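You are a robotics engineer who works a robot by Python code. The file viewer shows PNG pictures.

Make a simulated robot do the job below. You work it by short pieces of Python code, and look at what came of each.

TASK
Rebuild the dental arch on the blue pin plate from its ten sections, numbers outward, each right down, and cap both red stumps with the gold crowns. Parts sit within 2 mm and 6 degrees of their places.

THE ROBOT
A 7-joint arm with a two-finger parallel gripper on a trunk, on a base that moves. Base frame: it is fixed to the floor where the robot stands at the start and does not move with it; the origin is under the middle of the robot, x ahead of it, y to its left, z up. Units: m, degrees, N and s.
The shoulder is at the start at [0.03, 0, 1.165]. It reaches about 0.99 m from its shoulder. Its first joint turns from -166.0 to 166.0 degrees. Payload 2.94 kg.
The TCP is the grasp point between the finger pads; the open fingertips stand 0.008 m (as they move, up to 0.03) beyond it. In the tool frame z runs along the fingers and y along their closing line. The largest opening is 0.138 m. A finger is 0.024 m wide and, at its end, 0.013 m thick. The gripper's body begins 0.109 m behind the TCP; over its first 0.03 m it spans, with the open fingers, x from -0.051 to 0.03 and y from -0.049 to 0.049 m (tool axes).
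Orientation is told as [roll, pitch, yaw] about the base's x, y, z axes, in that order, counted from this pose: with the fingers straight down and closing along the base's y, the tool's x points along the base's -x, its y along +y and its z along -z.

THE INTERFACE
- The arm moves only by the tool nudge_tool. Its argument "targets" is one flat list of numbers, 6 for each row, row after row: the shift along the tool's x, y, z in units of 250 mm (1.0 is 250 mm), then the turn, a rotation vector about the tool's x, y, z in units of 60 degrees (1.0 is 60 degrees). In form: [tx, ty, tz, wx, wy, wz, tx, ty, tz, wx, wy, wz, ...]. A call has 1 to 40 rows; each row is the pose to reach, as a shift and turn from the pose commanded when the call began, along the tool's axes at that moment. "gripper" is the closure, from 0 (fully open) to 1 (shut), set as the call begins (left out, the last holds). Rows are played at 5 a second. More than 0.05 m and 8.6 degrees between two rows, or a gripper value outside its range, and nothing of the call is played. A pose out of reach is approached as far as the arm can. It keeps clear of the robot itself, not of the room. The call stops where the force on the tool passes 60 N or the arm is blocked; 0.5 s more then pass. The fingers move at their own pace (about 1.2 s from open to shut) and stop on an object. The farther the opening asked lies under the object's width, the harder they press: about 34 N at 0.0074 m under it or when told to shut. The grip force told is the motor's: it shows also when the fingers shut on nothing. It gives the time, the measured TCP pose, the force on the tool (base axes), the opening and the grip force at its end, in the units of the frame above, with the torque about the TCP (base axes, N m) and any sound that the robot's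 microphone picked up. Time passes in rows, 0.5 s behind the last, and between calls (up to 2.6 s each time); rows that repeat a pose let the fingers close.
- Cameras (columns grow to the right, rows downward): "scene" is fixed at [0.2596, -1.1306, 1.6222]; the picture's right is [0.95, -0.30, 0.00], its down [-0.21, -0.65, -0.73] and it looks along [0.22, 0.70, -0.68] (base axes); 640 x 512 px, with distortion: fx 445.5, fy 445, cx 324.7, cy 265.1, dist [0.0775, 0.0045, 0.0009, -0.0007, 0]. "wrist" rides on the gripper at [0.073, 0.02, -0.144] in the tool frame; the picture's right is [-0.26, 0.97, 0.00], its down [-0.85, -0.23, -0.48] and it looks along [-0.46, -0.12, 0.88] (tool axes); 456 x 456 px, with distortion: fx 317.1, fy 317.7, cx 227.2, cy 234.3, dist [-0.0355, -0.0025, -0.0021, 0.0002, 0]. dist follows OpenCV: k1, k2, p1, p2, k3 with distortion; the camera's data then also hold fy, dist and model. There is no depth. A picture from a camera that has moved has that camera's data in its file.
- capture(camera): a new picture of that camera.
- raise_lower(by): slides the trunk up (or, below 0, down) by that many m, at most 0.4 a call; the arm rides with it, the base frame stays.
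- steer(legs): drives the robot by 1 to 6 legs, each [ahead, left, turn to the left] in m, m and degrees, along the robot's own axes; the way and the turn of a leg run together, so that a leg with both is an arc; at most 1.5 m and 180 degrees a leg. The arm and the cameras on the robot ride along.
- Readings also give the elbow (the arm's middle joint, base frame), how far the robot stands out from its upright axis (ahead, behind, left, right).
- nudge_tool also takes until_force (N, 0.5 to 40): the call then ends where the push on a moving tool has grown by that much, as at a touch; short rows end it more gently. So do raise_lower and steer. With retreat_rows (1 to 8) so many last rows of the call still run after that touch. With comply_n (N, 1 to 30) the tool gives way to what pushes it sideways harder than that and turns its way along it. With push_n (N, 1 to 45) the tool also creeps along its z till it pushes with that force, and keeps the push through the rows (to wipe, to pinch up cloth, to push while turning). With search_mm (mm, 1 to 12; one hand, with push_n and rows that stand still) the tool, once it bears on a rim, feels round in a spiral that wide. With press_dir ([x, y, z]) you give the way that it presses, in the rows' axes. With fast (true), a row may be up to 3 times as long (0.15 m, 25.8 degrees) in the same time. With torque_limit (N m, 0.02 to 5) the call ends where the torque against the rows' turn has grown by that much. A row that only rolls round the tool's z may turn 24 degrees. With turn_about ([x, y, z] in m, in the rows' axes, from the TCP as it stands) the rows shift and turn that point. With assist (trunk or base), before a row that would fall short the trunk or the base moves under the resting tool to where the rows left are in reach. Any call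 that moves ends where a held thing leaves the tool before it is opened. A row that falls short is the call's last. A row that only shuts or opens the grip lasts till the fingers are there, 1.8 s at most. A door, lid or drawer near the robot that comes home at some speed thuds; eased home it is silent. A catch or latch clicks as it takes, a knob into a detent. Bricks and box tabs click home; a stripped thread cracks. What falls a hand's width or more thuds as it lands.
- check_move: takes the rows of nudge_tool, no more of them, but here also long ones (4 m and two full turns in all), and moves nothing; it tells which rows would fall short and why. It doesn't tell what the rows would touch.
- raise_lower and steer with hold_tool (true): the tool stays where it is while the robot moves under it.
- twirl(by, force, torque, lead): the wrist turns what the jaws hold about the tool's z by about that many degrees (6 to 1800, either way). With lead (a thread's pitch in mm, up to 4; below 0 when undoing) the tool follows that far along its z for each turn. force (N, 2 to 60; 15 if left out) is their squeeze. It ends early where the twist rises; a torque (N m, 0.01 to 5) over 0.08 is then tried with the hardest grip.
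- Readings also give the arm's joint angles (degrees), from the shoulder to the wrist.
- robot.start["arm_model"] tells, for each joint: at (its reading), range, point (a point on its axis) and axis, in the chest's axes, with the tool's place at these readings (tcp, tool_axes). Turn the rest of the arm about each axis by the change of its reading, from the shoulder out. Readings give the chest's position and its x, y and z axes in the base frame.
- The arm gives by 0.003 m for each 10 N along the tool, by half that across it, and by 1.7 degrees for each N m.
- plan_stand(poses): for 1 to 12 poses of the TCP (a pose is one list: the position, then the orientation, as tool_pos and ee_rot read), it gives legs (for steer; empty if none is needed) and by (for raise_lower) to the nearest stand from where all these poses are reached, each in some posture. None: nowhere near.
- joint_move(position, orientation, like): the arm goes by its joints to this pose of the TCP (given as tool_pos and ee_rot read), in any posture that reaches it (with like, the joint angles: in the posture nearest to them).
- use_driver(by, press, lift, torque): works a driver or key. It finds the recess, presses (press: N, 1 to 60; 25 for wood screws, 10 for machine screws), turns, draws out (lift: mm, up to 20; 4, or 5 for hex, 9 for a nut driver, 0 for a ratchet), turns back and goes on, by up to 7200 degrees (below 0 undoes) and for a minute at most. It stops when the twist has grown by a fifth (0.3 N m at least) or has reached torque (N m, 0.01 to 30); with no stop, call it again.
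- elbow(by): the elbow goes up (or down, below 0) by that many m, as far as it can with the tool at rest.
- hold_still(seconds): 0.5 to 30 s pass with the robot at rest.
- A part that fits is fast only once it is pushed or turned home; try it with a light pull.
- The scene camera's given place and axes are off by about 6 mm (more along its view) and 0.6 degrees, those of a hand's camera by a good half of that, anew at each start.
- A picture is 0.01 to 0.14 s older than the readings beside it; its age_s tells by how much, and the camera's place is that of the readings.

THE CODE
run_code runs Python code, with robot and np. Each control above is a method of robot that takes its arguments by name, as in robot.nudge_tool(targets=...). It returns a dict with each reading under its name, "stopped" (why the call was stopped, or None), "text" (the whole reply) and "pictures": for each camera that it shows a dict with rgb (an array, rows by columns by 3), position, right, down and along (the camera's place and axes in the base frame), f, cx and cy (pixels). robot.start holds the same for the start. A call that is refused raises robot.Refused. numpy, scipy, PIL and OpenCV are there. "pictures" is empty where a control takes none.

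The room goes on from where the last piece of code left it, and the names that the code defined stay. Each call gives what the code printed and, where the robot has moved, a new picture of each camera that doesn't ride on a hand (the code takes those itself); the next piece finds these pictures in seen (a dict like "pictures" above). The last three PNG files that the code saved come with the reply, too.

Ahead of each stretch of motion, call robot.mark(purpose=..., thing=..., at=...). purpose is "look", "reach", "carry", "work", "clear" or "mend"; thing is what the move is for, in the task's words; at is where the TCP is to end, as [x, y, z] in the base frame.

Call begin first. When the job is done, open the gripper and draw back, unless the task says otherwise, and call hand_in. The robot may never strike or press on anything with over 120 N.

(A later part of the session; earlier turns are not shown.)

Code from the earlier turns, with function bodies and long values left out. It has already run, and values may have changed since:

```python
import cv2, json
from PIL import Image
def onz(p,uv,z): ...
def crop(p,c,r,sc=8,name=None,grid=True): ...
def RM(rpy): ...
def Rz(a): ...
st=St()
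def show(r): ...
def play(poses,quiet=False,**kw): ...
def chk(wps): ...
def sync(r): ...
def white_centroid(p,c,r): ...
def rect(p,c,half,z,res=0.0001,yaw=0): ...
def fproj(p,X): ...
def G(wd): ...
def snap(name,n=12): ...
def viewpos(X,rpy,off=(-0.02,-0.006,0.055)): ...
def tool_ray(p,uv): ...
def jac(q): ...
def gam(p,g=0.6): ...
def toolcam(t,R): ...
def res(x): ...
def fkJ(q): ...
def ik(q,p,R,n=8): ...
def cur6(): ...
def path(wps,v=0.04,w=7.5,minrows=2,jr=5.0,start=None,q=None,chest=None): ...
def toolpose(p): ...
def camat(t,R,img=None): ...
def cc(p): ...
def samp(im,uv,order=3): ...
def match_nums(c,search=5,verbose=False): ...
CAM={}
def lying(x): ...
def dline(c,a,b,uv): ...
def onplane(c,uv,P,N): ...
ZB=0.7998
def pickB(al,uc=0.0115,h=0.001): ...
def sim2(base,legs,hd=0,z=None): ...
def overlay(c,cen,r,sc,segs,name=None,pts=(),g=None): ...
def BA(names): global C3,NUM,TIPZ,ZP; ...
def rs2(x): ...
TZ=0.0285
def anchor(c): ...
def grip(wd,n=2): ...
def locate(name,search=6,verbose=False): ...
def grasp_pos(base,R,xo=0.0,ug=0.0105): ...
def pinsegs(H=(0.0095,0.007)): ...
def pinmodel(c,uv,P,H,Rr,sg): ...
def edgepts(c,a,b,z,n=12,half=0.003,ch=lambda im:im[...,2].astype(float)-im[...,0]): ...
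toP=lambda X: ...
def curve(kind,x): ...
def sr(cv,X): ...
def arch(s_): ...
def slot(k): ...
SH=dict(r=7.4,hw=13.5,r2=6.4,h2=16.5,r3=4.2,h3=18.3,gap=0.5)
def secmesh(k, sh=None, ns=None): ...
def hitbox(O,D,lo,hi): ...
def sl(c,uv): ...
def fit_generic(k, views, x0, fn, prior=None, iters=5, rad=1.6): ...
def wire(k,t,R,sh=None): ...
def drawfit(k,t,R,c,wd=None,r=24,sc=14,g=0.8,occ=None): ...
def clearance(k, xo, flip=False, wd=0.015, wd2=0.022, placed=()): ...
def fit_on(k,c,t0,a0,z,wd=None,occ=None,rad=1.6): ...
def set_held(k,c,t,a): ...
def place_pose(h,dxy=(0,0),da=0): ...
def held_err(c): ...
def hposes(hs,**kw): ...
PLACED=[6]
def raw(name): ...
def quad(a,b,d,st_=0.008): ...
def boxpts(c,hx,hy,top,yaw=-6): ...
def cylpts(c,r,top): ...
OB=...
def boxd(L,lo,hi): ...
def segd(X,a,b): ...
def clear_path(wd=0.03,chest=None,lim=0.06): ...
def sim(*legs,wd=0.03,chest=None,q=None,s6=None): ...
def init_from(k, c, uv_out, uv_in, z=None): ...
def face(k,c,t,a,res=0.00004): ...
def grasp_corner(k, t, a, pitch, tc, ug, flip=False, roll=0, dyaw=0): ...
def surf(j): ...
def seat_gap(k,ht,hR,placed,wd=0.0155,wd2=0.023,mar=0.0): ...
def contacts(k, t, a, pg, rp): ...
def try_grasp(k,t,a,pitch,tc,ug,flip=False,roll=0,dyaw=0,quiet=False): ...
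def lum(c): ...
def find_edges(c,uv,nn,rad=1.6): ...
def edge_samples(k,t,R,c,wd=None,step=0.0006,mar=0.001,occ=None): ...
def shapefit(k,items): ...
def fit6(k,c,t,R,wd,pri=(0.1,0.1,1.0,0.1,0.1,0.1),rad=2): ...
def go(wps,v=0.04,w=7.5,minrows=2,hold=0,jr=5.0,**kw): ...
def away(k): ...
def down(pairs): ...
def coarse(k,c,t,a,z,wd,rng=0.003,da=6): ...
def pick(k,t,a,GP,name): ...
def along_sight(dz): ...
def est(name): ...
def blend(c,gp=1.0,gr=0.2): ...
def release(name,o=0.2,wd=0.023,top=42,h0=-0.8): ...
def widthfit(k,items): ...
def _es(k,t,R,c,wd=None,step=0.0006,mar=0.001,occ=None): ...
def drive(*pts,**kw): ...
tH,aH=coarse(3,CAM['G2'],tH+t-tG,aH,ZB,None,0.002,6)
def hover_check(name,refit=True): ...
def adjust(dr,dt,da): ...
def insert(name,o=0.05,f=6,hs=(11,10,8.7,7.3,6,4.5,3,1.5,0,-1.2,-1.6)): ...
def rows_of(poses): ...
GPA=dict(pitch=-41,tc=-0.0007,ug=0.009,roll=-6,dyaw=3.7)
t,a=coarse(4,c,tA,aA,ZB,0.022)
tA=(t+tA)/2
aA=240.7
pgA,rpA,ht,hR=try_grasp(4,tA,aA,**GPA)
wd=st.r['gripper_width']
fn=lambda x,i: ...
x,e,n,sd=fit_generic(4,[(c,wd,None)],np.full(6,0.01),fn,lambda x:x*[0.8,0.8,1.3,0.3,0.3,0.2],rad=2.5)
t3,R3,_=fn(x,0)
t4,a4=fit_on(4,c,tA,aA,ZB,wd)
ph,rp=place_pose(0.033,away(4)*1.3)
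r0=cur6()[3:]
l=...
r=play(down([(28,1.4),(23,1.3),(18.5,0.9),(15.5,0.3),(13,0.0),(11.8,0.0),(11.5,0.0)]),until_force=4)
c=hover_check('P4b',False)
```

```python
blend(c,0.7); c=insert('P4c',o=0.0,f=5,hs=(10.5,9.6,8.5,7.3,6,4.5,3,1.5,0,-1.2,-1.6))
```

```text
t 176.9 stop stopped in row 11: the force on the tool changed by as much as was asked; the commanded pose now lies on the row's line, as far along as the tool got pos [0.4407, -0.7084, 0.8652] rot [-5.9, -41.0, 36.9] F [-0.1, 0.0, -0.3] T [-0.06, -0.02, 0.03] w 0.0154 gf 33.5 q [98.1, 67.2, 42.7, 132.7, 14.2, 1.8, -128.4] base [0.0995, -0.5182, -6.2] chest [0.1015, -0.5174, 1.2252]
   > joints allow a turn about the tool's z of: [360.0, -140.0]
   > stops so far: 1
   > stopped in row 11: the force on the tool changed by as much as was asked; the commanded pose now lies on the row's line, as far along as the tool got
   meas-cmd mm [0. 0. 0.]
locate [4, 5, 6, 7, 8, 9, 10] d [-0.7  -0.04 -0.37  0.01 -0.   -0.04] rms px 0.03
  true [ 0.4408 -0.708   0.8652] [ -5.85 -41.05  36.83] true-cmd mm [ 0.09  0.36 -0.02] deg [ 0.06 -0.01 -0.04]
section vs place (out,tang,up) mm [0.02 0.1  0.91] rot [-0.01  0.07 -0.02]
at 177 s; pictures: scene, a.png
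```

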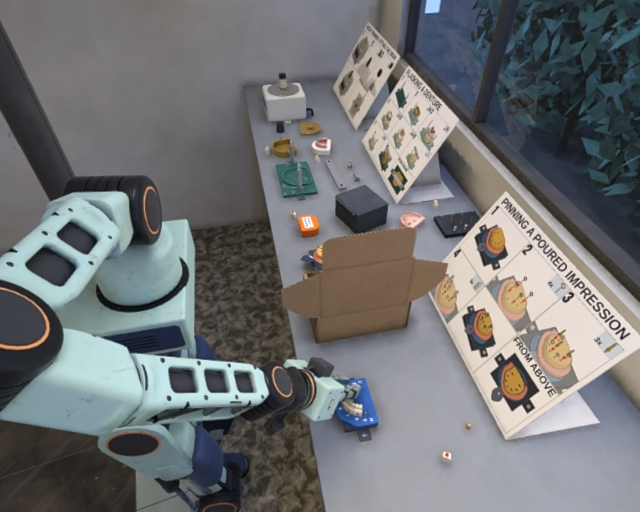

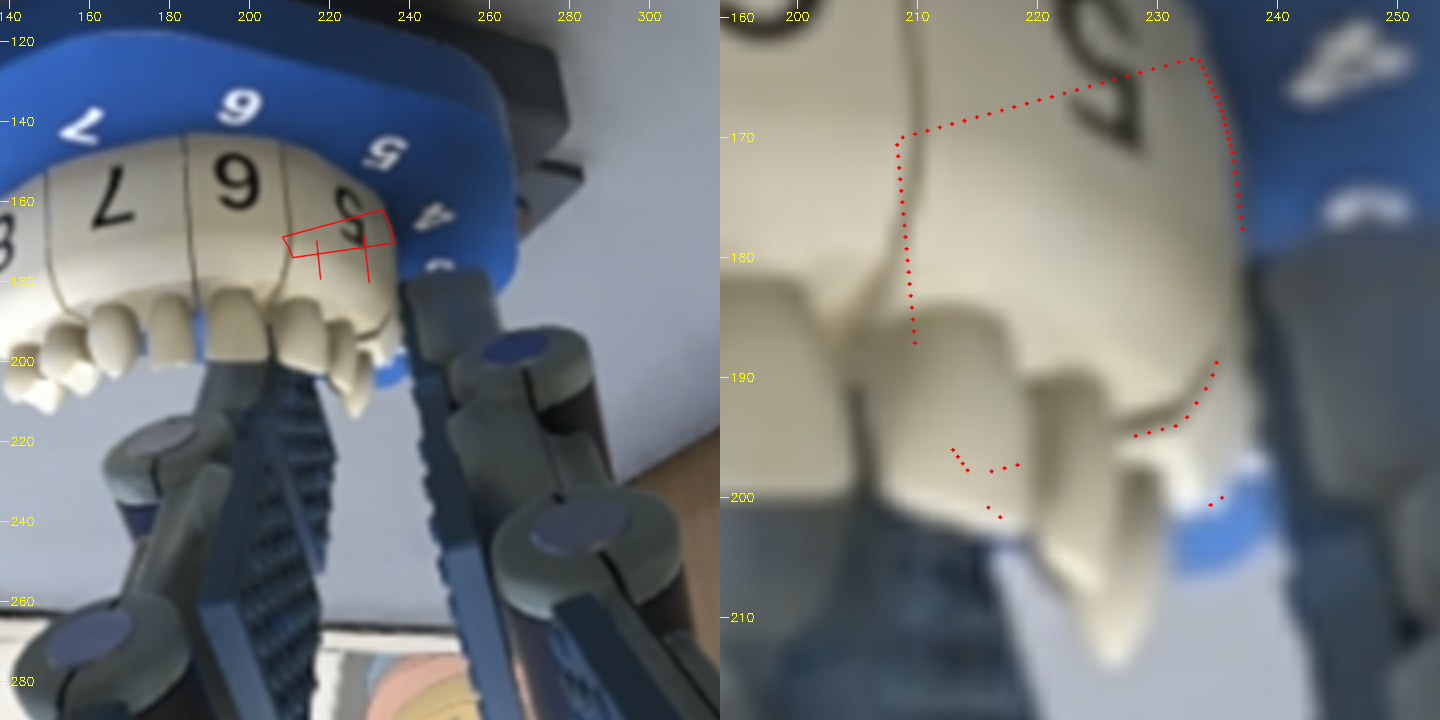

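```python
blend(c,1,1); c=release('P4d',o=0,wd=0.021,h0=0.3)
```

```text
t 178.6 stop None pos [0.4412, -0.7058, 0.9061] rot [-6.0, -41.0, 36.9] F [0.7, -0.4, 0.0] T [-0.01, 0.01, 0.01] w 0.021 gf 0.0 q [99.6, 60.0, 46.5, 136.0, 15.9, 4.6, -124.9] base [0.0995, -0.5182, -6.2] chest [0.1014, -0.5173, 1.2252]
   > joints allow a turn about the tool's z of: [350.0, -140.0]
   > stops so far: 1
   meas-cmd mm [ 0.3  2.2 -0.2]
locate [1, 2, 3, 4, 5, 6, 7, 8, 9, 10] d [-0.36 -0.3  -0.1  -0.04  0.04 -0.05] rms px 0.07
  true [ 0.4408 -0.7069  0.9062] [ -6.   -40.92  36.91] true-cmd mm [-0.12  1.17 -0.03] deg [-0.21 -0.01 -0.03]
at 179 s; pictures: scene, a.png
```

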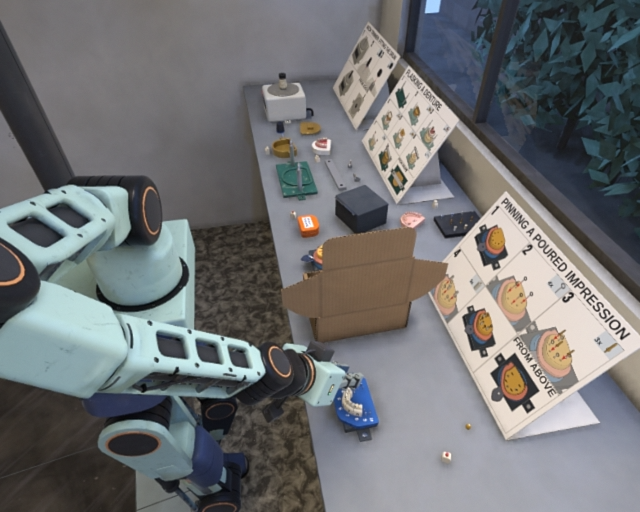

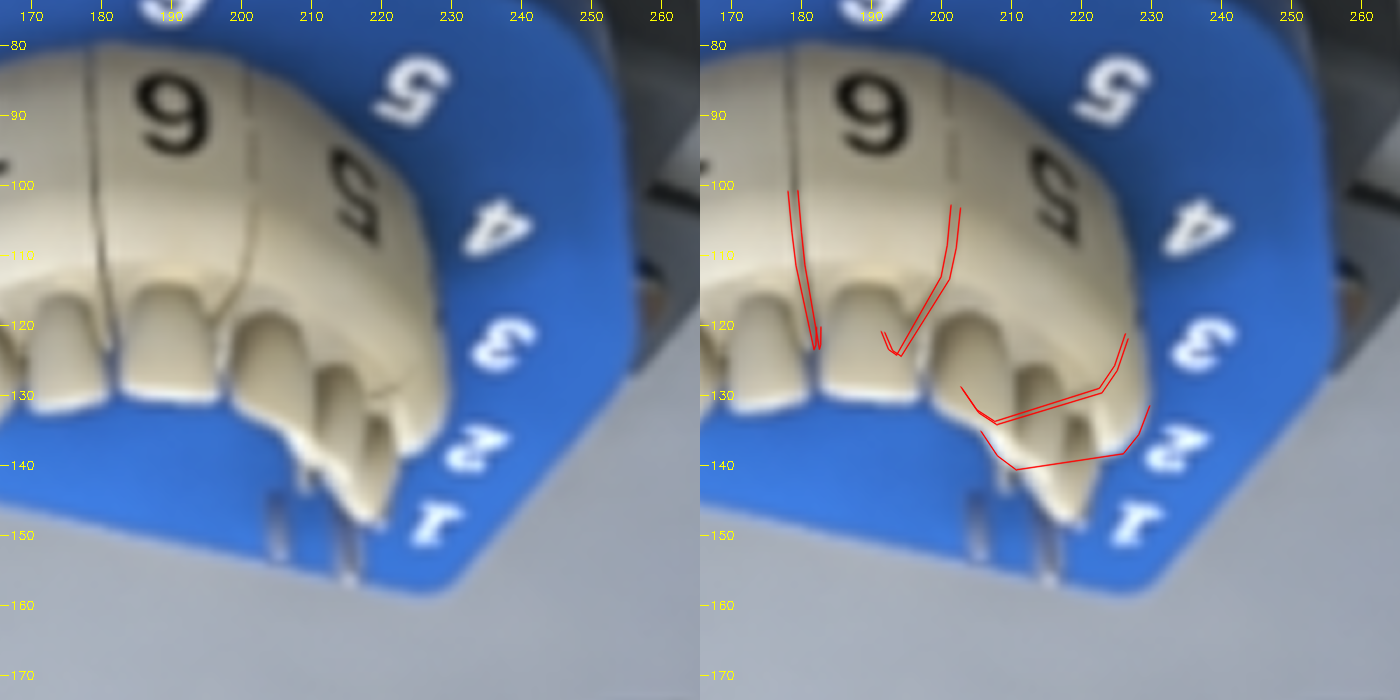

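```python
cg=CAM['G2']; crop(cg,(80,110),(75,70),8,'a.png')
for u in [(45,93),(80,98),(110,117),(130,142)]: print('bottom',(Rz(aH).T@(onz(cg,u,ZB)-tH)*1e3).round(1))
for z in(0.82,0.825):
    print(z,[(Rz(aH).T@(onz(cg,u,z)-tH)*1e3).round(1)[:2] for u in [(0,103),(28,96.5),(60,100.5),(92,117),(116,143)]])
ring=np.array([onz(cg,u,0.822) for u in [(0,103),(28,96.5),(60,100.5),(92,117),(116,143),(129,172),(120,240),(0,213)]])
OB['brass']=np.vstack([quad(a_,b_,np.r_[a_[:2],ZB],0.003) for a_,b_ in zip(ring[:-1],ring[1:])])
GP=dict(pitch=0,tc=-0.0183,ug=0.009)
pg,rp,ht,hR=try_grasp(3,tH,aH,**GP)
l1=[((0.445,-0.71,1.02),(-3,-24,38)),((0.47,-0.69,1.17),(0,-6,40)),((0.51,-0.54,1.225),(0,0,45)),((0.50,-0.25,1.17),(0,0,60)),((0.46,-0.12,1.06),(0,0,72))]
sim(l1); q1=st.Q[-1]
sim([(pg+[0,-0.015,0.10],rp),(pg+[0,0,0.03],rp)],[(pg,rp)],wd=0.021,chest=(np.array([0.152,-0.15,1.225]),Rz(-6)),q=q1,s6=np.r_[0.512,0.248,1.06,0,0,72])
```

```text
bottom [-27.3  21.8   0. ]
bottom [-18.7   2.3   0. ]
bottom [-19.2 -17.9   0. ]
bottom [-26.7 -35.1   0. ]
0.82 [array([-39. ,  34.1]), array([-27.2,  21.2]), array([-19.7,   5. ]), array([-18.5, -13.6]), array([-24.7, -31.1])]
0.825 [array([-36.8,  31.5]), array([-25.3,  18.9]), array([-18. ,   3.2]), array([-16.8, -15. ]), array([-22.9, -32. ])]
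(0, -0.0183, 0.009, 0, 0) width 15.3  t-3.6..3.6 u9.4..13.9 t-6.1..5.3 u9.4..13.9 stands high by {}
36 rows q [-20.  43.  53.  95. -39.  62.   7.] margin [ 64.  58.  81.   9. 125.  45.  47.] elbow [ 0.38 -0.43  1.47] err 0.0
   clear: {}
9 rows q [-38.  70.  42.  75. -51.  54.   6.] margin [126.  48.  94.  52. 113.  53. 165.] elbow [0.46 0.05 1.33] err 0.0
   clear: {'brass': (0.017, 'tip', 149)}
4 rows q [-39.  73.  41.  74. -52.  52.   6.] margin [125.  45. 105.  72. 112.  61. 166.] elbow [0.47 0.06 1.31] err 0.0
   clear: {'brass': (0.0, 'tip', 84)}
at 179 s; pictures: a.png
```

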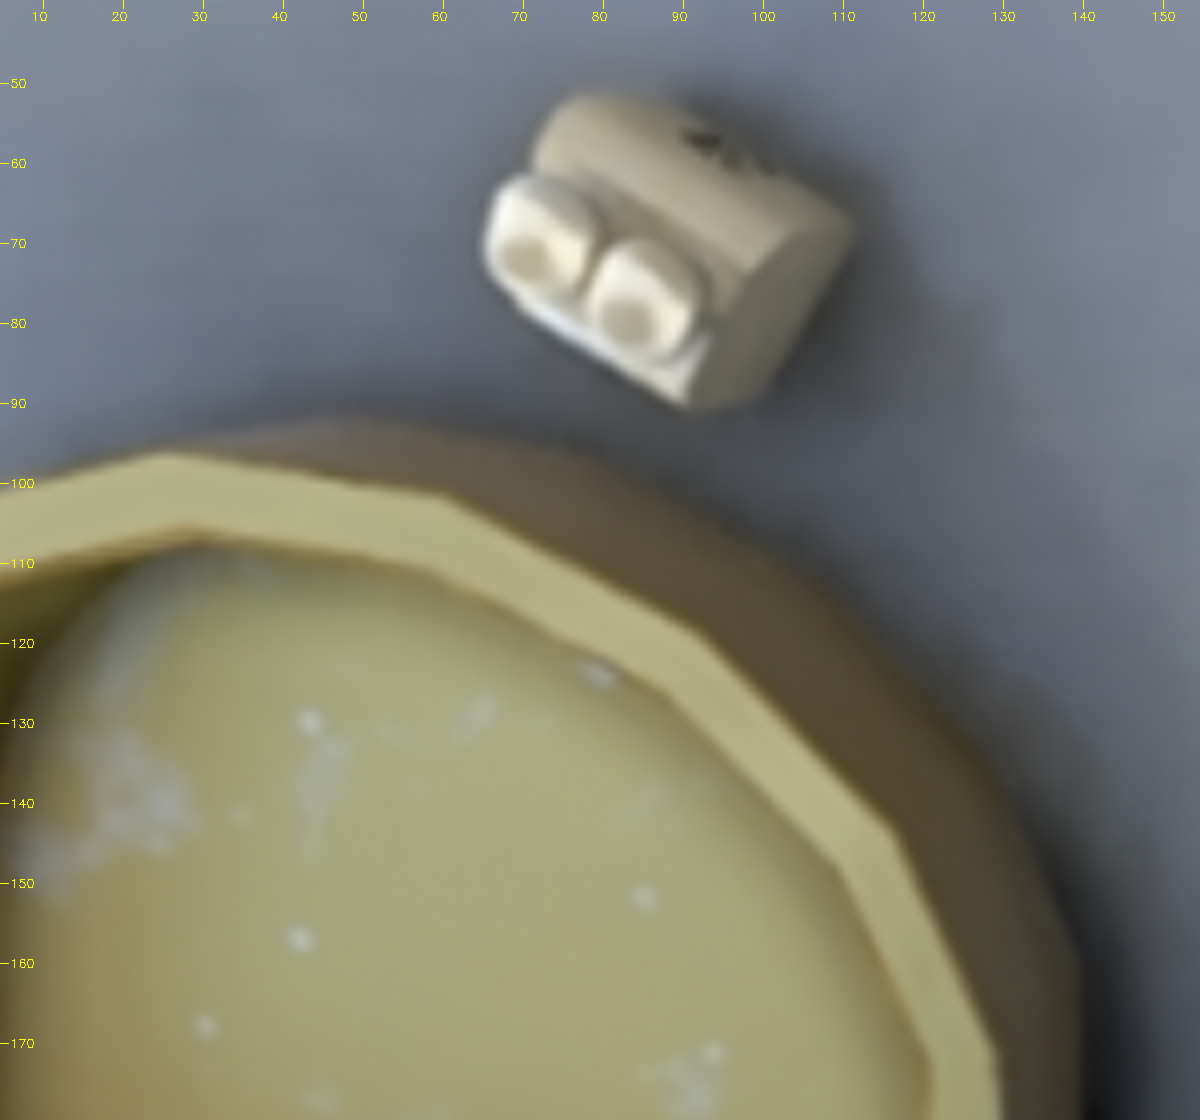

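```python
def tooth_grasp(t,a,xo,ug,roll=0,flip=False):
    rp=np.array([roll,0,a-90+180*flip]); R=RM(rp); return t+Rz(a)@[-0.0002,0,ug]-R@[xo,0,TZ-0.0003],rp
pg,rp=tooth_grasp(tH,aH,0.0045,0.0198,-10)
robot.mark(purpose='reach',thing='arch section 3',at=pg.tolist())
go(l1); r=drive((0.152,-0.16,-6)); assert not r['stopped']
l=[(pg+[-0.005,-0.015,0.10],rp),(pg+[-0.003,0,0.022],rp)]; sim(l,[(pg,rp)],wd=0.014)
go(l,gripper=G(0.015))
snap('H2'); c=est('H2'); t,a=coarse(3,c,tH,aH,ZB,0.015,0.004); Image.fromarray(drawfit(3,t,Rz(a),c,0.015)).save('a.png'); crop(c,(228,228),228,3,'w.png');
```

```text
t 186.3 stop None pos [0.4601, -0.1205, 1.0617] rot [0.2, 0.0, 72.0] F [-0.6, -0.8, 0.1] T [0.02, -0.03, 0.02] w 0.021 gf 0.1 q [-20.4, 42.7, 52.7, 94.9, -37.5, 61.8, 6.3] base [0.0995, -0.5182, -6.2] chest [0.1014, -0.5174, 1.2254]
   > joints allow a turn about the tool's z of: [240.0, -200.0]
   > stops so far: 1
   meas-cmd mm [ 0.1 -0.5  1.7]
t 190.1 stop None pos [0.5043, 0.2429, 1.0628] rot [0.2, -0.1, 72.8] F [-0.1, 0.2, -0.5] T [0.01, -0.01, 0.03] w 0.021 gf 0.0 q [-20.2, 42.6, 52.7, 95.1, -37.5, 61.7, 6.2] base [0.1542, -0.157, -5.2] chest [0.1506, -0.1575, 1.2247]
   > stops so far: 1
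10 rows q [-44.  66.  37.  80. -58.  52.  18.] margin [120.  52.  94.  52. 106.  53. 154.] elbow [0.43 0.07 1.35] err 0.0
   clear: {'brass': (0.023, 'tip', 149)}
4 rows q [-44.  69.  36.  78. -59.  51.  18.] margin [120.  49. 110.  67. 105.  63. 154.] elbow [0.44 0.07 1.33] err 0.0001
   clear: {'brass': (0.0, 'tip', 149)}
t 192.4 stop None pos [0.5085, 0.3416, 0.8683] rot [-10.0, 0.3, 79.5] F [0.0, 0.3, -0.4] T [0.02, -0.03, -0.02] w 0.0154 gf 0.1 q [-44.5, 66.2, 36.1, 79.1, -57.8, 52.0, 17.3] base [0.1542, -0.1569, -5.2] chest [0.1508, -0.1573, 1.2248]
   > joints allow a turn about the tool's z of: [220.0, -190.0]
   > stops so far: 1
   meas-cmd mm [-0.   0.2 -1.1]
dz read -0.51 gain 0.72 dxy [-0.4  1. ] drot [-0.25  0.05  0.01]
fit [514.97 335.98 170.12] rms 0.17 n 60 sd [0.08 0.05 0.45]
at 192 s; pictures: scene, a.png, w.png
```

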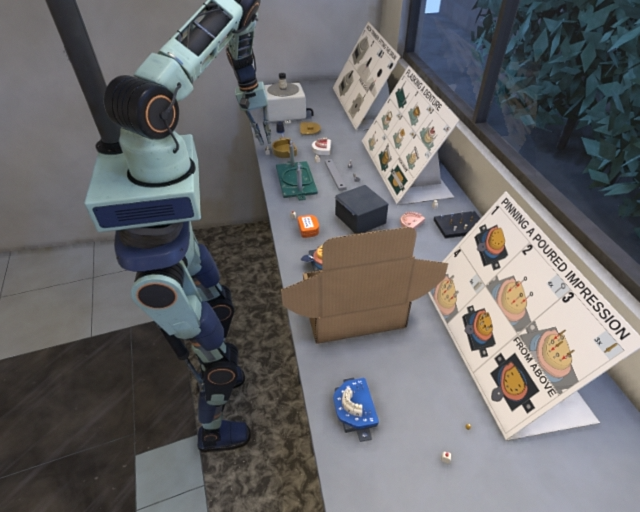

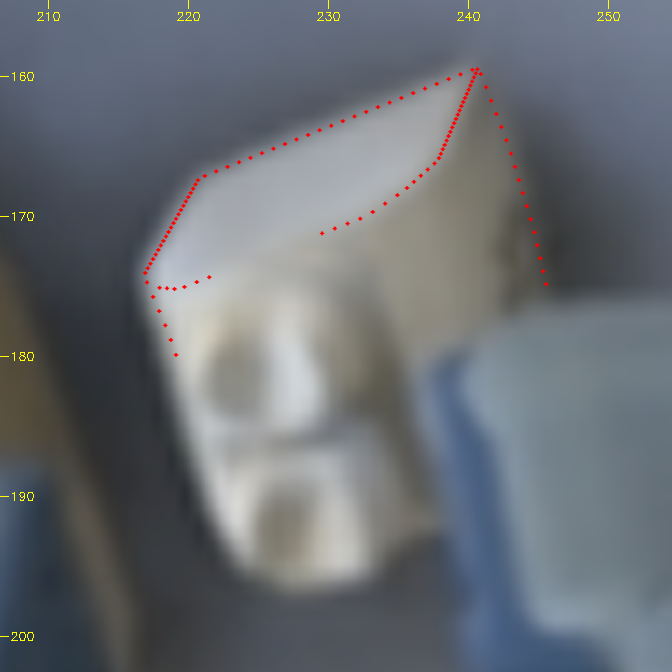

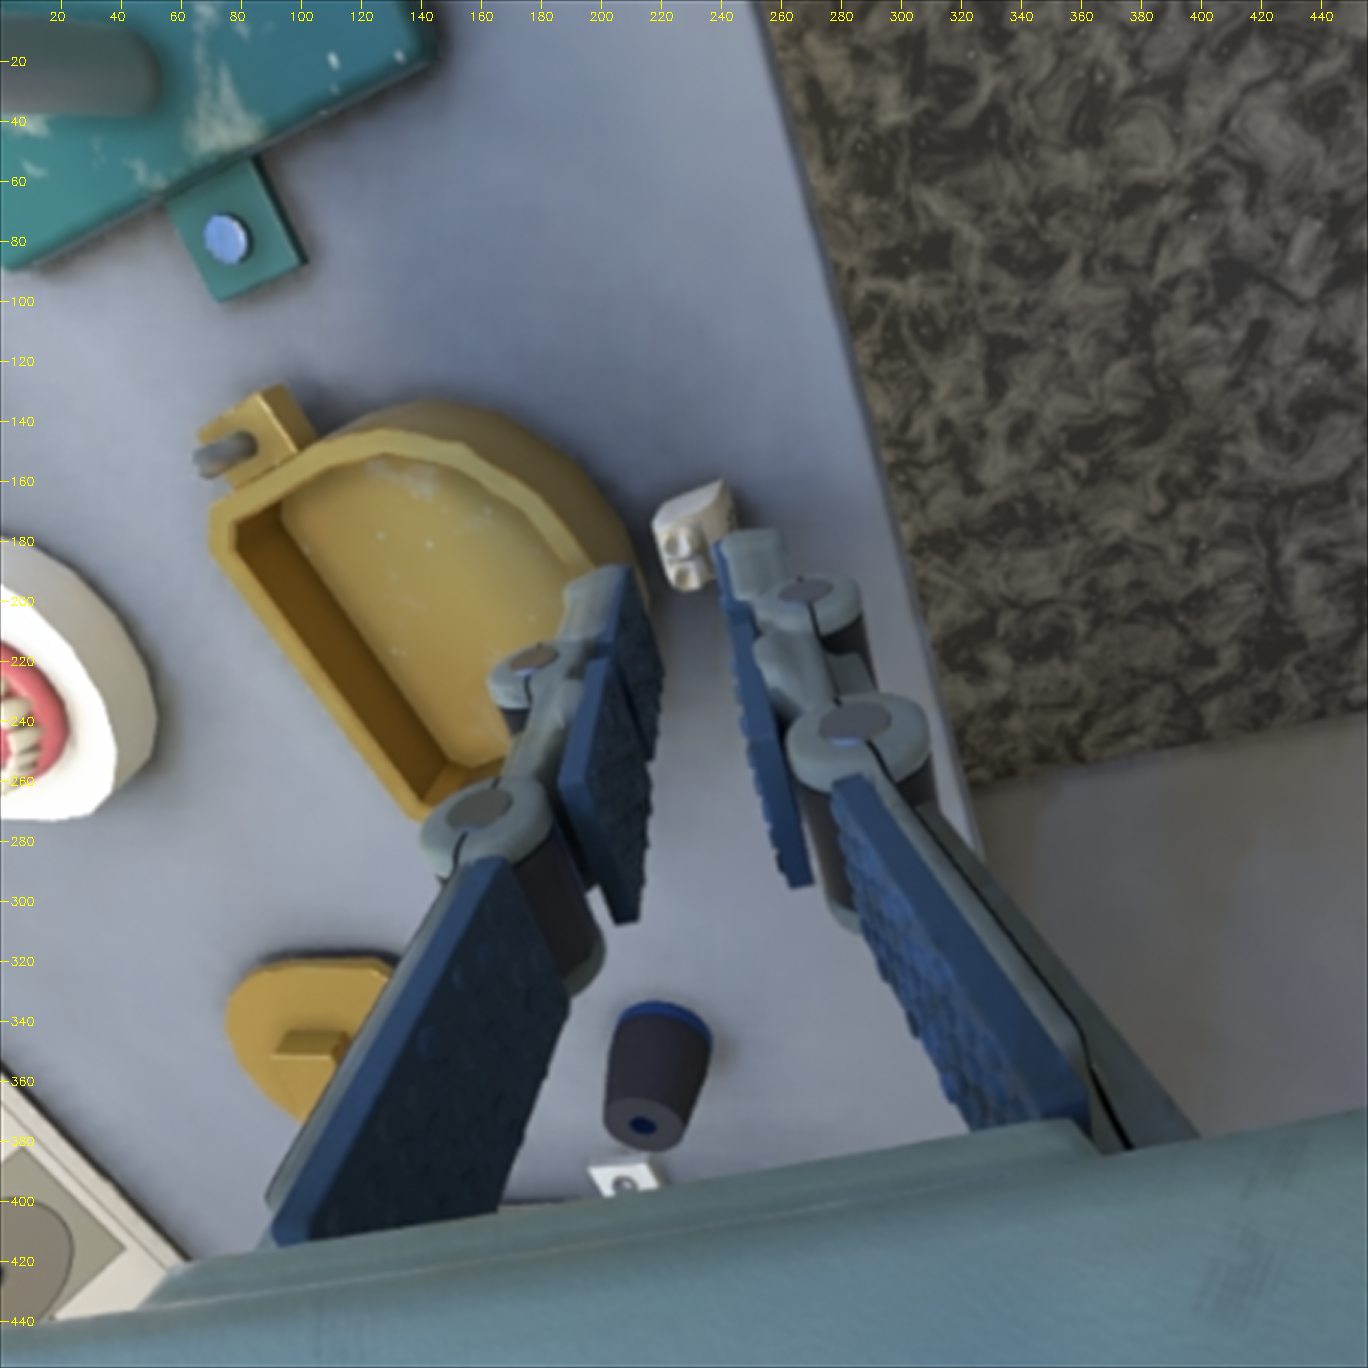

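```python
pg,rp=tooth_grasp(t,a,0.0045,0.0202,-14); n_=Rz(a)[:,0]; pg=pg-n_*0.0003
r=go([(pg+n_*0.002+[0,0,0.009],rp),(pg+n_*0.0012,rp)],v=0.005,until_force=3.5); assert not r['stopped']
play([(pg,RM(rp))]*4,gripper=G(0.001))
snap('H3'); c=est('H3'); wd=st.r['gripper_width']
t3,a3=coarse(3,c,t,a,ZB,wd,0.002,3); t6_,R6_=fit6(3,c,t3,Rz(a3),wd)
Image.fromarray(np.hstack([drawfit(3,t3,Rz(a3),c,wd,26,14),drawfit(3,t6_,R6_,c,wd,26,14)])).save('a.png')
```

```text
t 194.2 stop None pos [0.5085, 0.3427, 0.8471] rot [-13.8, 0.3, 79.9] F [0.3, -0.6, 0.8] T [0.03, -0.01, 0.01] w 0.0154 gf 0.1 q [-48.0, 67.5, 32.5, 79.2, -61.3, 50.1, 21.8] base [0.1542, -0.1569, -5.2] chest [0.1508, -0.1573, 1.2248]
   > joints allow a turn about the tool's z of: [220.0, -200.0]
   > stops so far: 1
   meas-cmd mm [ 0.2  1.  -0.3]
t 195.1 stop None pos [0.5098, 0.3409, 0.8481] rot [-13.8, 0.3, 79.9] F [0.2, 0.7, 0.1] T [-0.03, 0.0, 0.01] w 0.0081 gf 33.6 q [-47.9, 67.5, 32.5, 79.2, -61.3, 50.1, 21.7] base [0.1542, -0.1569, -5.2] chest [0.1507, -0.1573, 1.2248]
   > mean force: [-0.03, 0.04, 0.32]
   > joints allow a turn about the tool's z of: [220.0, -200.0]
   > stops so far: 1
   meas-cmd mm [ 0.3 -0.6  0.7]
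dz read 0.26 gain 0.44 dxy [ 1.  -0.2] drot [-0.25  0.26 -0.23]
fit [514.25 335.74 170.26] rms 0.14 n 51 sd [0.11 0.05 0.43]
fit6 [ 0.05 -0.02  0.03 -0.17 -0.41 -0.11] rms 0.19 n 52 sd [0.2  0.14 0.4  0.67 1.35 0.43]
at 195 s; pictures: scene, a.png
```

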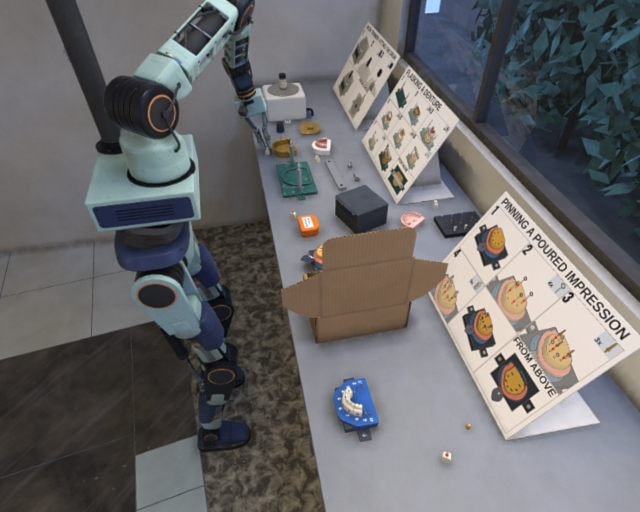

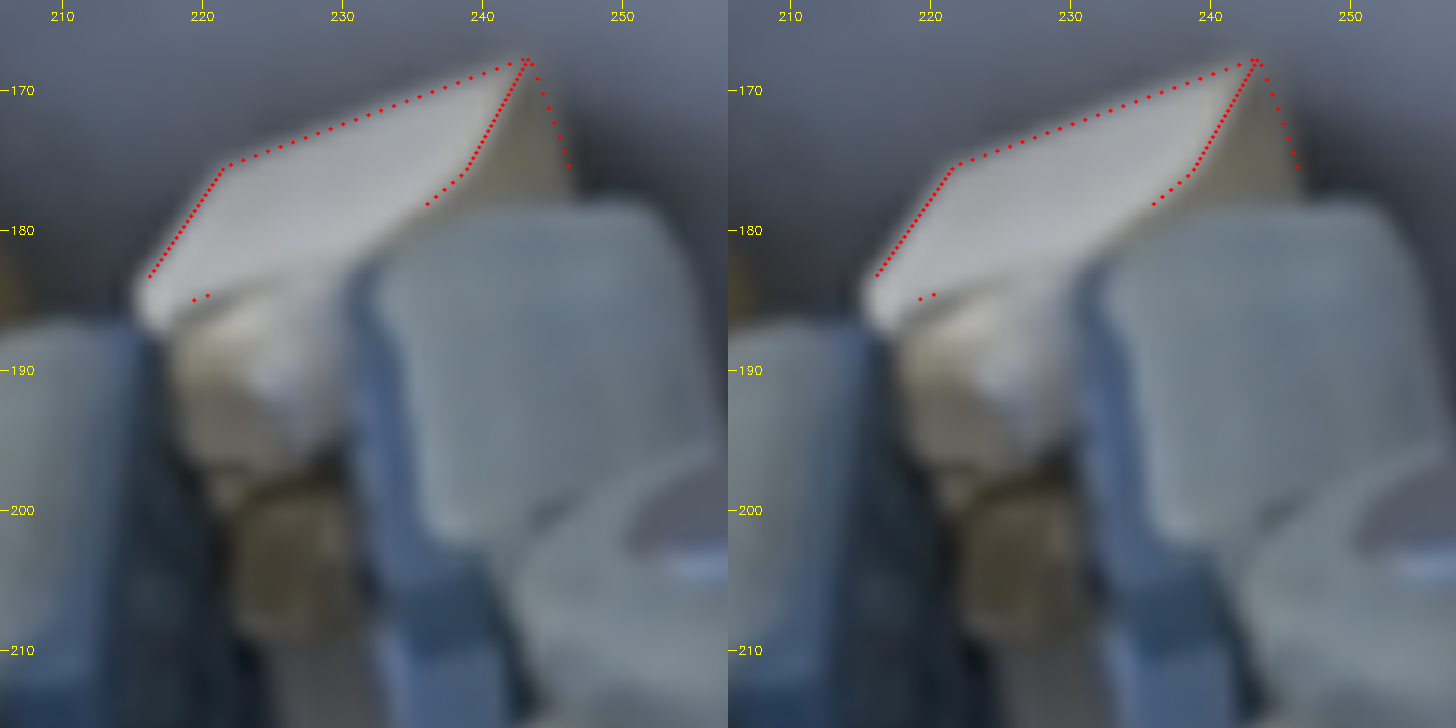

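```python
set_held(3,c,t3,a3); print(st.ht,seat_gap(3,st.ht,st.hR,PLACED,0.008,0.015)); st.pyaw=18; r0=cur6()[3:]
robot.mark(purpose='carry',thing='arch section 3',at=place_pose(0)[0].tolist())
go([(st.p+[-0.003,0,0.045],r0)])
snap('H4'); c=est('H4'); fit6(3,c,c['t']+c['R']@st.ht,c['R']@st.hR,wd)
ph,rp=place_pose(0.033,away(3)*1.3)
l=[((0.52,0.28,1.0),(-10,0,74)),((0.56,-0.05,1.14),(-3,0,55)),((0.55,-0.38,1.225),(0,0,38)),((0.50,-0.57,1.235),(0,0,28)),((0.467,-0.70,1.15),(-3,0,21)),(ph+[0,-0.01,0.10],rp+[4,0,0]),(ph,rp)]
sim(l,[place_pose(0)],wd=0.01); chk(l)
```

```text
[0.0046 0.0059 0.0477] {4: -3.0}
t 196.7 stop None pos [0.5064, 0.3421, 0.8918] rot [-13.8, 0.3, 79.9] F [0.4, -0.1, -0.1] T [0.0, 0.0, -0.05] w 0.0081 gf 33.2 q [-46.2, 62.9, 35.4, 81.5, -59.6, 53.3, 20.5] base [0.1542, -0.1569, -5.2] chest [0.1507, -0.1573, 1.2248]
   > joints allow a turn about the tool's z of: [220.0, -200.0]
   > stops so far: 1
   meas-cmd mm [-0.1  0.6 -0.7]
dz read -0.62 gain 0.33 dxy [0.1 0.3] drot [-0.2   0.23 -0.16]
fit6 [ 0.05  0.07  0.03  0.1  -0.06 -0.03] rms 0.17 n 54 sd [0.18 0.14 0.4  0.59 1.23 0.42]
45 rows q [ 65.  51.  13.  92. -29.  27. -56.] margin [ 93.  55.  90.  30. 104.  35.  98.] elbow [ 0.29 -0.44  1.42] err 0.0001
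   clear: {'brass': (0.046, 'tip', 0), 'lid': (0.027, 'body', 149)}
4 rows q [ 63.  55.  11.  91. -30.  24. -55.] margin [ 99.  63. 134.  55. 134.  88. 116.] elbow [ 0.3  -0.45  1.4 ] err 0.0001
   clear: {'lid': (0.013, 'forearm', 149)}
45 rows
every row is in reach
at 197 s; pictures: scene
```

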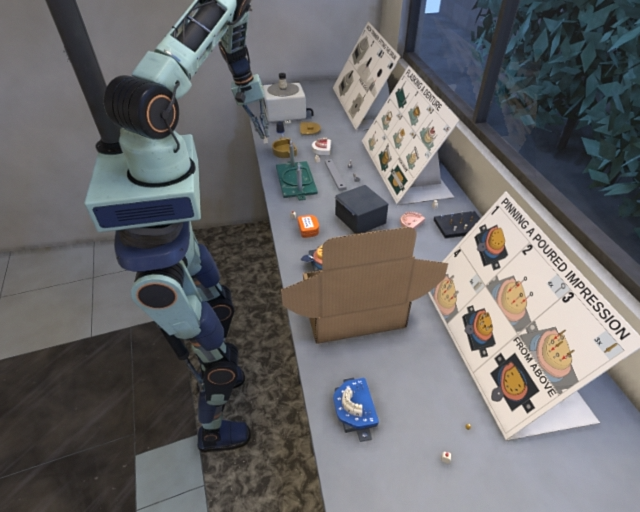

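```python
CH=(np.array([0.233,-0.325,1.225]),Rz(-6))
l1=[((0.52,0.28,1.0),(-10,0,74)),((0.53,-0.05,1.15),(-3,0,55)),((0.43,-0.42,1.235),(0,0,32))]
sim(l1,wd=0.01); q1=st.Q[-1]
l2=[((0.47,-0.70,1.17),(-3,0,22)),(ph+[0,-0.01,0.10],rp+[4,0,0]),(ph,rp)]
sim(l2,[place_pose(0)],[((0.47,-0.71,1.16),(0,0,20)),((0.52,-0.55,1.225),(0,0,10)),((0.6,-0.1,1.1),(0,0,60)),((0.673,0.227,0.84),(0,0,105))],wd=0.01,chest=CH,q=q1,s6=np.r_[0.51,-0.59,1.235,0,0,32])
```

```text
29 rows q [ 61.  -3.  19. 111.   1.  71. -79.] margin [103.  55.  88.  25. 104.  44.  93.] elbow [ 0.2  -0.17  1.59] err 0.0
   clear: {'brass': (0.046, 'tip', 0)}
16 rows q [ 48.  35.  -6. 131. -18.   1. -58.] margin [ 98.  81. 128.  16. 146.  44.  91.] elbow [ 0.4  -0.52  1.5 ] err 0.0
   clear: {'lid': (0.027, 'body', 149)}
5 rows q [ 46.  41.  -7. 130. -18.  -4. -58.] margin [116.  77. 140.  16. 146. 111. 114.] elbow [ 0.42 -0.54  1.48] err 0.0
   clear: {'lid': (0.018, 'forearm', 140)}
61 rows q [-47.  88.  48.  34. -52.  70. -38.] margin [ 93.  30.  78.  17. 112.  45.  94.] elbow [ 0.52 -0.07  1.21] err 0.0
   clear: {'lid': (0.018, 'forearm', 0), 'post2': (0.036, 'finger', 144), 'denture': (0.014, 'finger', 149), 'green': (0.013, 'tip', 148)}
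at 197 s; pictures: none, as the robot has not moved
```

```python
go(l1); r=drive((0.156,-0.228,-5.5),(0.233,-0.328,-6)); assert not r['stopped']
l2=[((0.475,-0.715,1.17),(-2,0,22)),(ph+[0.005,-0.02,0.11],rp+[6,0,0]),(ph,rp)]; sim(l2,wd=0.01)
go(l2,jr=4); c=hover_check('P3')
```

```text
t 203.5 stop None pos [0.4319, -0.4198, 1.2335] rot [0.1, 0.1, 32.2] F [-0.2, -0.7, -0.4] T [0.01, -0.04, 0.01] w 0.0081 gf 34.0 q [23.7, -2.6, -16.4, 111.4, -0.9, 71.2, -77.2] base [0.1542, -0.1569, -5.2] chest [0.1514, -0.1569, 1.2266]
   > joints allow a turn about the tool's z of: [250.0, -90.0]
   > stops so far: 1
   meas-cmd mm [ 1.9  0.2 -1.5]
t 206.1 stop None pos [0.5049, -0.5925, 1.2345] rot [0.0, 0.0, 31.3] F [0.9, -0.1, -0.3] T [0.02, 0.02, 0.01] w 0.0081 gf 34.0 q [23.7, -2.7, -16.4, 111.5, -0.9, 71.1, -77.2] base [0.2276, -0.3246, -6.3] chest [0.2263, -0.3265, 1.2259]
   > stops so far: 1
16 rows q [ 45.  35.  -8. 131.  20.   1. -95.] margin [119.  82. 123.  16. 144.  44.  77.] elbow [ 0.4  -0.52  1.5 ] err 0.0
   clear: {'lid': (0.027, 'body', 149)}
t 210.5 stop None pos [0.4636, -0.6926, 0.9066] rot [-13.7, 0.5, 17.7] F [0.5, -0.2, 0.8] T [0.0, 0.01, -0.01] w 0.0081 gf 34.0 q [44.8, 35.3, -7.8, 130.6, 18.3, 1.4, -93.0] base [0.2279, -0.3249, -6.3] chest [0.2264, -0.3266, 1.2259]
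   > joints allow a turn about the tool's z of: [330.0, -180.0]
   > stops so far: 1
   meas-cmd mm [-0.6 -0.5 -0.2]
locate [2, 3, 4, 5, 6, 7, 10] d [-0.07 -0.57  0.36  0.01  0.02  0.05] rms px 0.04
  true [ 0.4638 -0.6932  0.9063] [-13.66   0.52  17.78] true-cmd mm [-0.45 -1.14 -0.56] deg [ 0.04  0.25 -0.22]
section vs place (out,tang,up) mm [-0.62 -0.28 32.45] rot [ 0.23 -0.12 -0.22]
in-hand refit [ 0.03 -0.03  0.37] 0.09 50 [0.09 0.05 0.41]
at 211 s; pictures: scene, a.png
```

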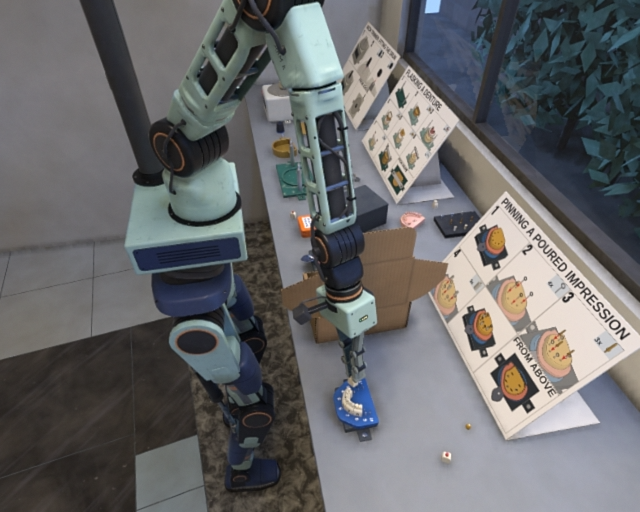

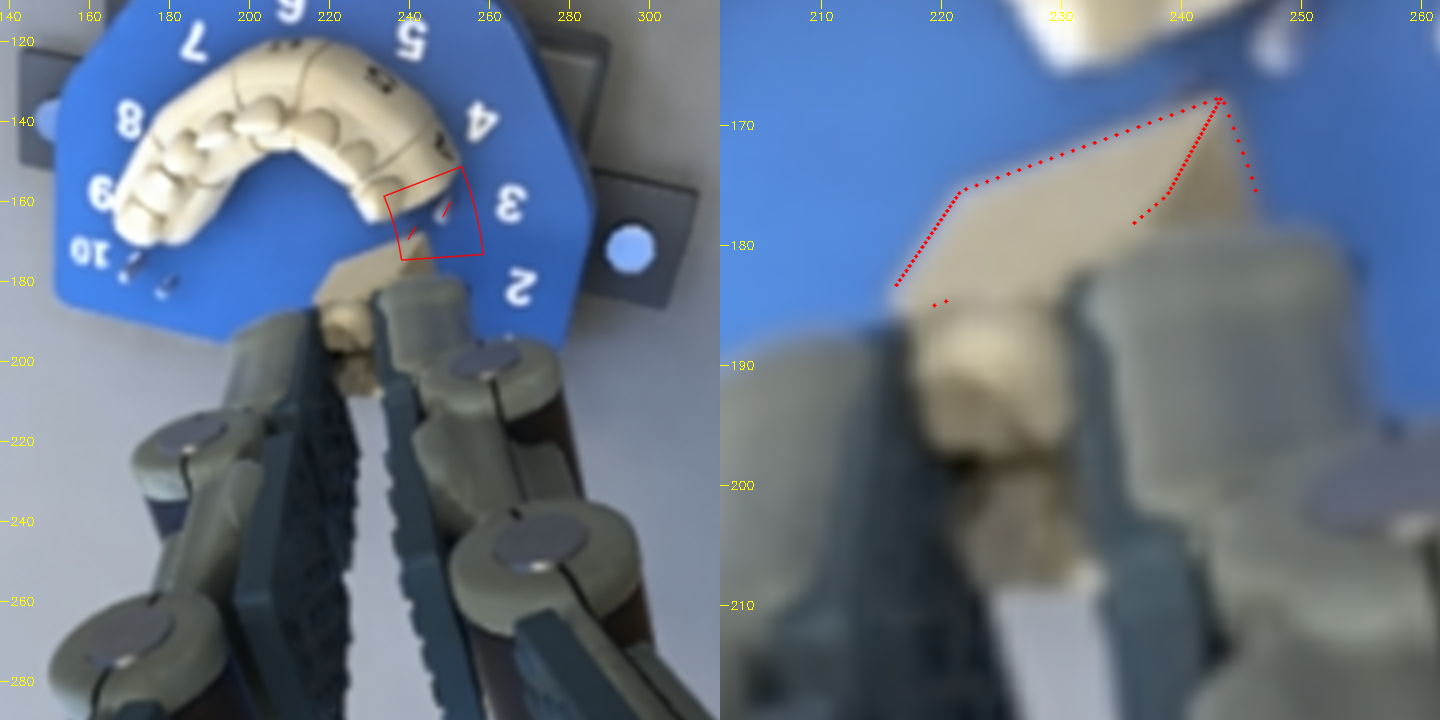

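```python
def approach(name,c,g=0.7):
    blend(c,g); r=play(down([(28,1.2),(23,1.2),(18.5,0.8),(15.5,0.3),(13,0.05),(11.8,0.05),(11.5,0.05)]),until_force=4); return hover_check(name,False)
adjust(0,0,0.2); c=approach('P3b',c)
```

```text
t 212.2 stop None pos [0.4626, -0.6918, 0.8853] rot [-13.7, 0.5, 17.7] F [0.3, -0.2, -0.1] T [0.02, 0.06, 0.0] w 0.0081 gf 33.6 q [46.8, 38.7, -5.5, 130.1, 17.8, -1.8, -92.7] base [0.2279, -0.325, -6.3] chest [0.2265, -0.3266, 1.2259]
   > joints allow a turn about the tool's z of: [340.0, -180.0]
   > stops so far: 1
   meas-cmd mm [-0.5  0.8 -0. ]
locate [3, 4, 5, 6, 7, 10] d [-0.55 -0.13  0.47  0.01  0.02 -0.01] rms px 0.03
  true [ 0.4625 -0.6924  0.8856] [-13.67   0.51  17.73] true-cmd mm [-0.61  0.19  0.27] deg [ 0.05  0.24 -0.07]
section vs place (out,tang,up) mm [ 0.48  0.65 11.78] rot [ 0.21 -0.12 -0.07]
at 212 s; pictures: scene, a.png
```

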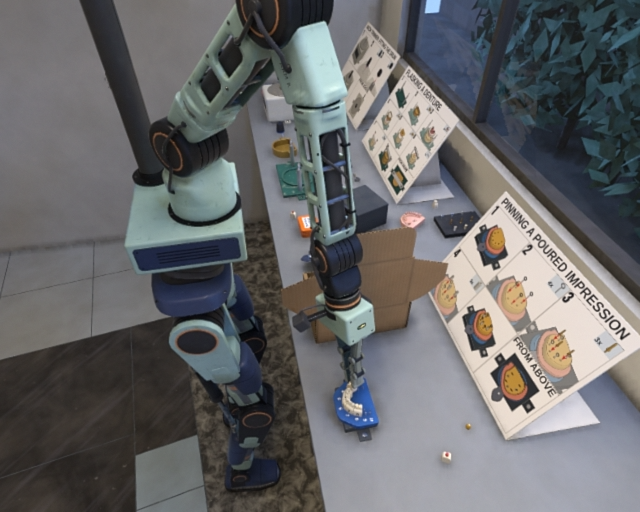

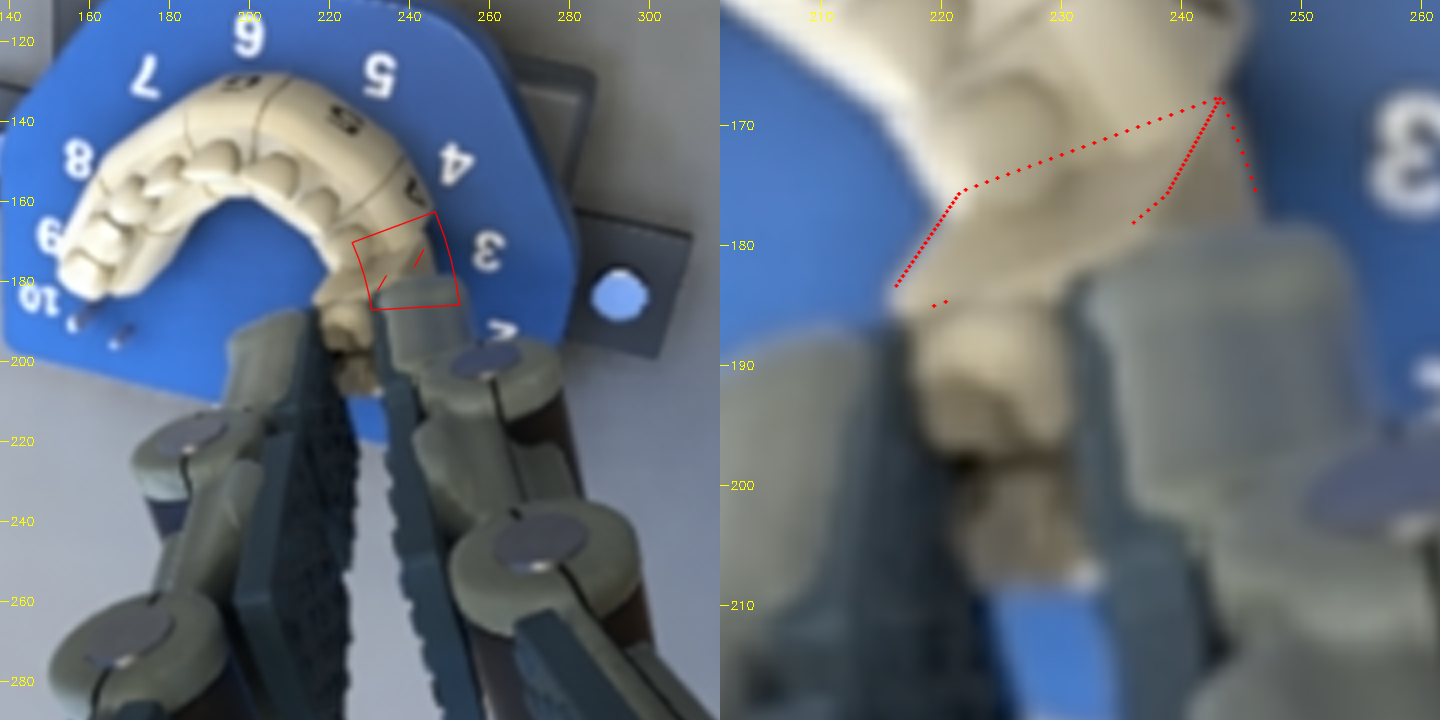

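```python
c=CAM['P3b']
blend(c,0.75); c=insert('P3c',o=0.05,f=5)
print(st.r['stopped'])
```

```text
t 214.7 stop None pos [0.4627, -0.6921, 0.8722] rot [-13.9, 0.3, 17.9] F [-0.1, -0.1, 2.8] T [-0.08, 0.0, -0.03] w 0.0081 gf 34.0 q [47.9, 40.8, -4.3, 129.7, 17.4, -3.9, -92.5] base [0.2279, -0.3249, -6.3] chest [0.2264, -0.3264, 1.226]
   > joints allow a turn about the tool's z of: [360.0, -190.0]
   > stops so far: 1
   meas-cmd mm [-0.4  0.5 -0. ]
locate [4, 5, 6, 7, 10] d [-0.08 -0.31  0.24  0.03  0.04 -0.12] rms px 0.06
  true [ 0.463  -0.6925  0.873 ] [-13.85   0.39  17.75] true-cmd mm [-0.16  0.14  0.8 ] deg [-0.09  0.08 -0.05]
section vs place (out,tang,up) mm [ 0.14  0.14 -0.79] rot [ 0.1   0.06 -0.05]
None
at 215 s; pictures: scene, a.png
```

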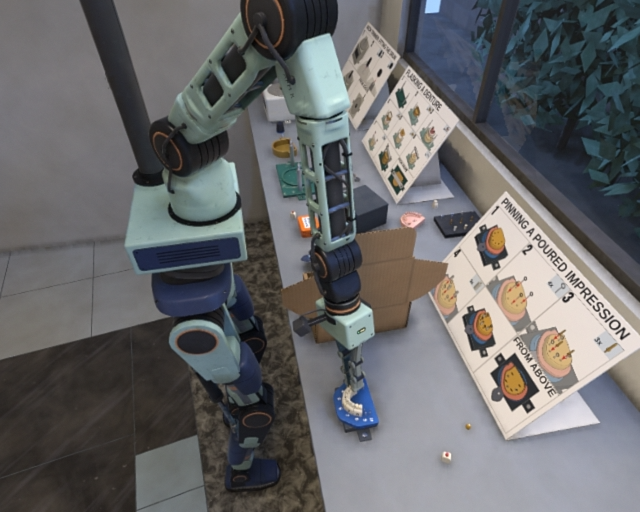

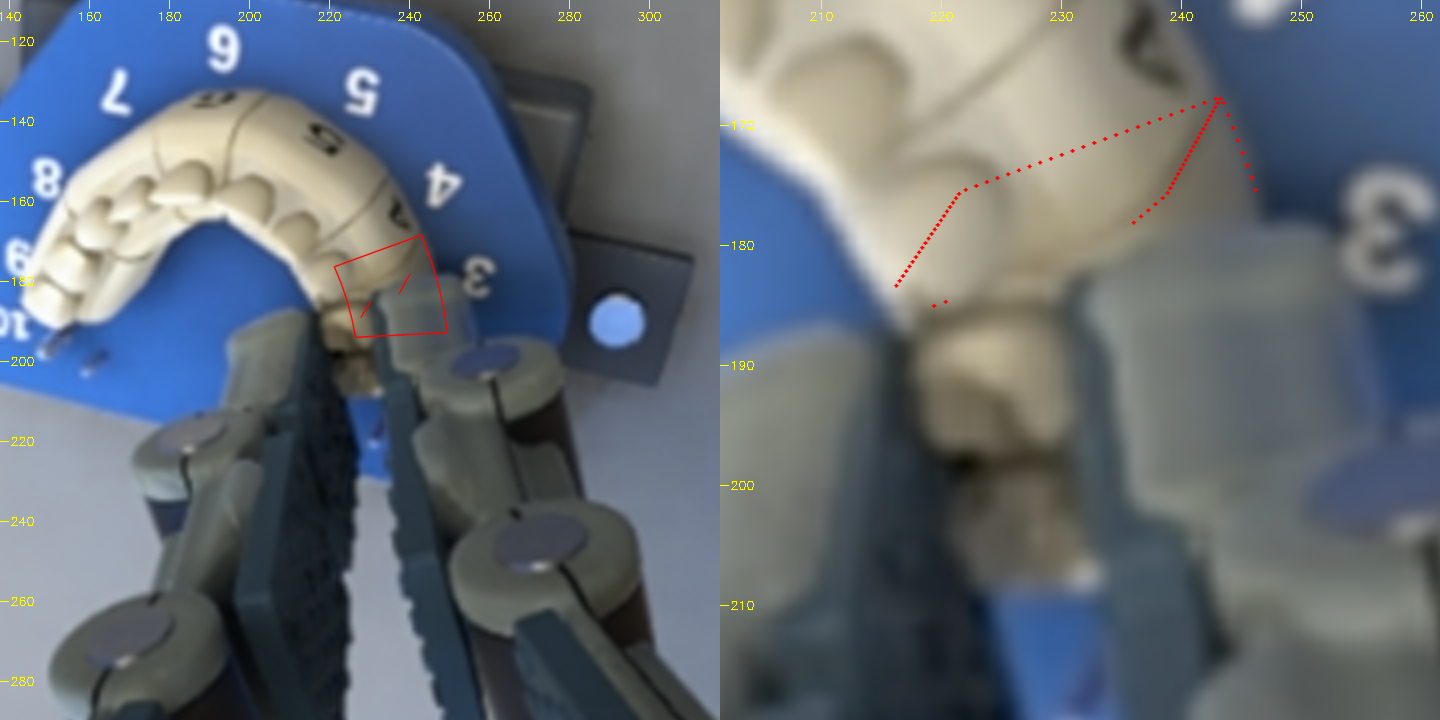

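```python
c=release('P3d',o=0.05,wd=0.015)
print(PLACED)
import inspect
```

```text
t 216.9 stop None pos [0.4649, -0.6938, 0.9155] rot [-13.9, 0.3, 18.0] F [0.5, -0.5, 0.7] T [0.02, 0.02, 0.0] w 0.0149 gf 0.1 q [44.2, 33.7, -8.5, 131.0, 16.9, 2.4, -91.6] base [0.2279, -0.325, -6.3] chest [0.2265, -0.3267, 1.2259]
   > joints allow a turn about the tool's z of: [320.0, -170.0]
   > stops so far: 1
   meas-cmd mm [ 1.8 -1.2 -0.3]
locate [2, 3, 4, 5, 6, 7, 10] d [-0.79  0.84 -0.01  0.01  0.01 -0.02] rms px 0.04
  true [ 0.4637 -0.693   0.9158] [-13.85   0.34  17.86] true-cmd mm [ 0.5  -0.39 -0.04] deg [-0.08  0.02  0.06]
[6, 7, 8, 5, 4, 3]
at 217 s; pictures: scene, a.png
```

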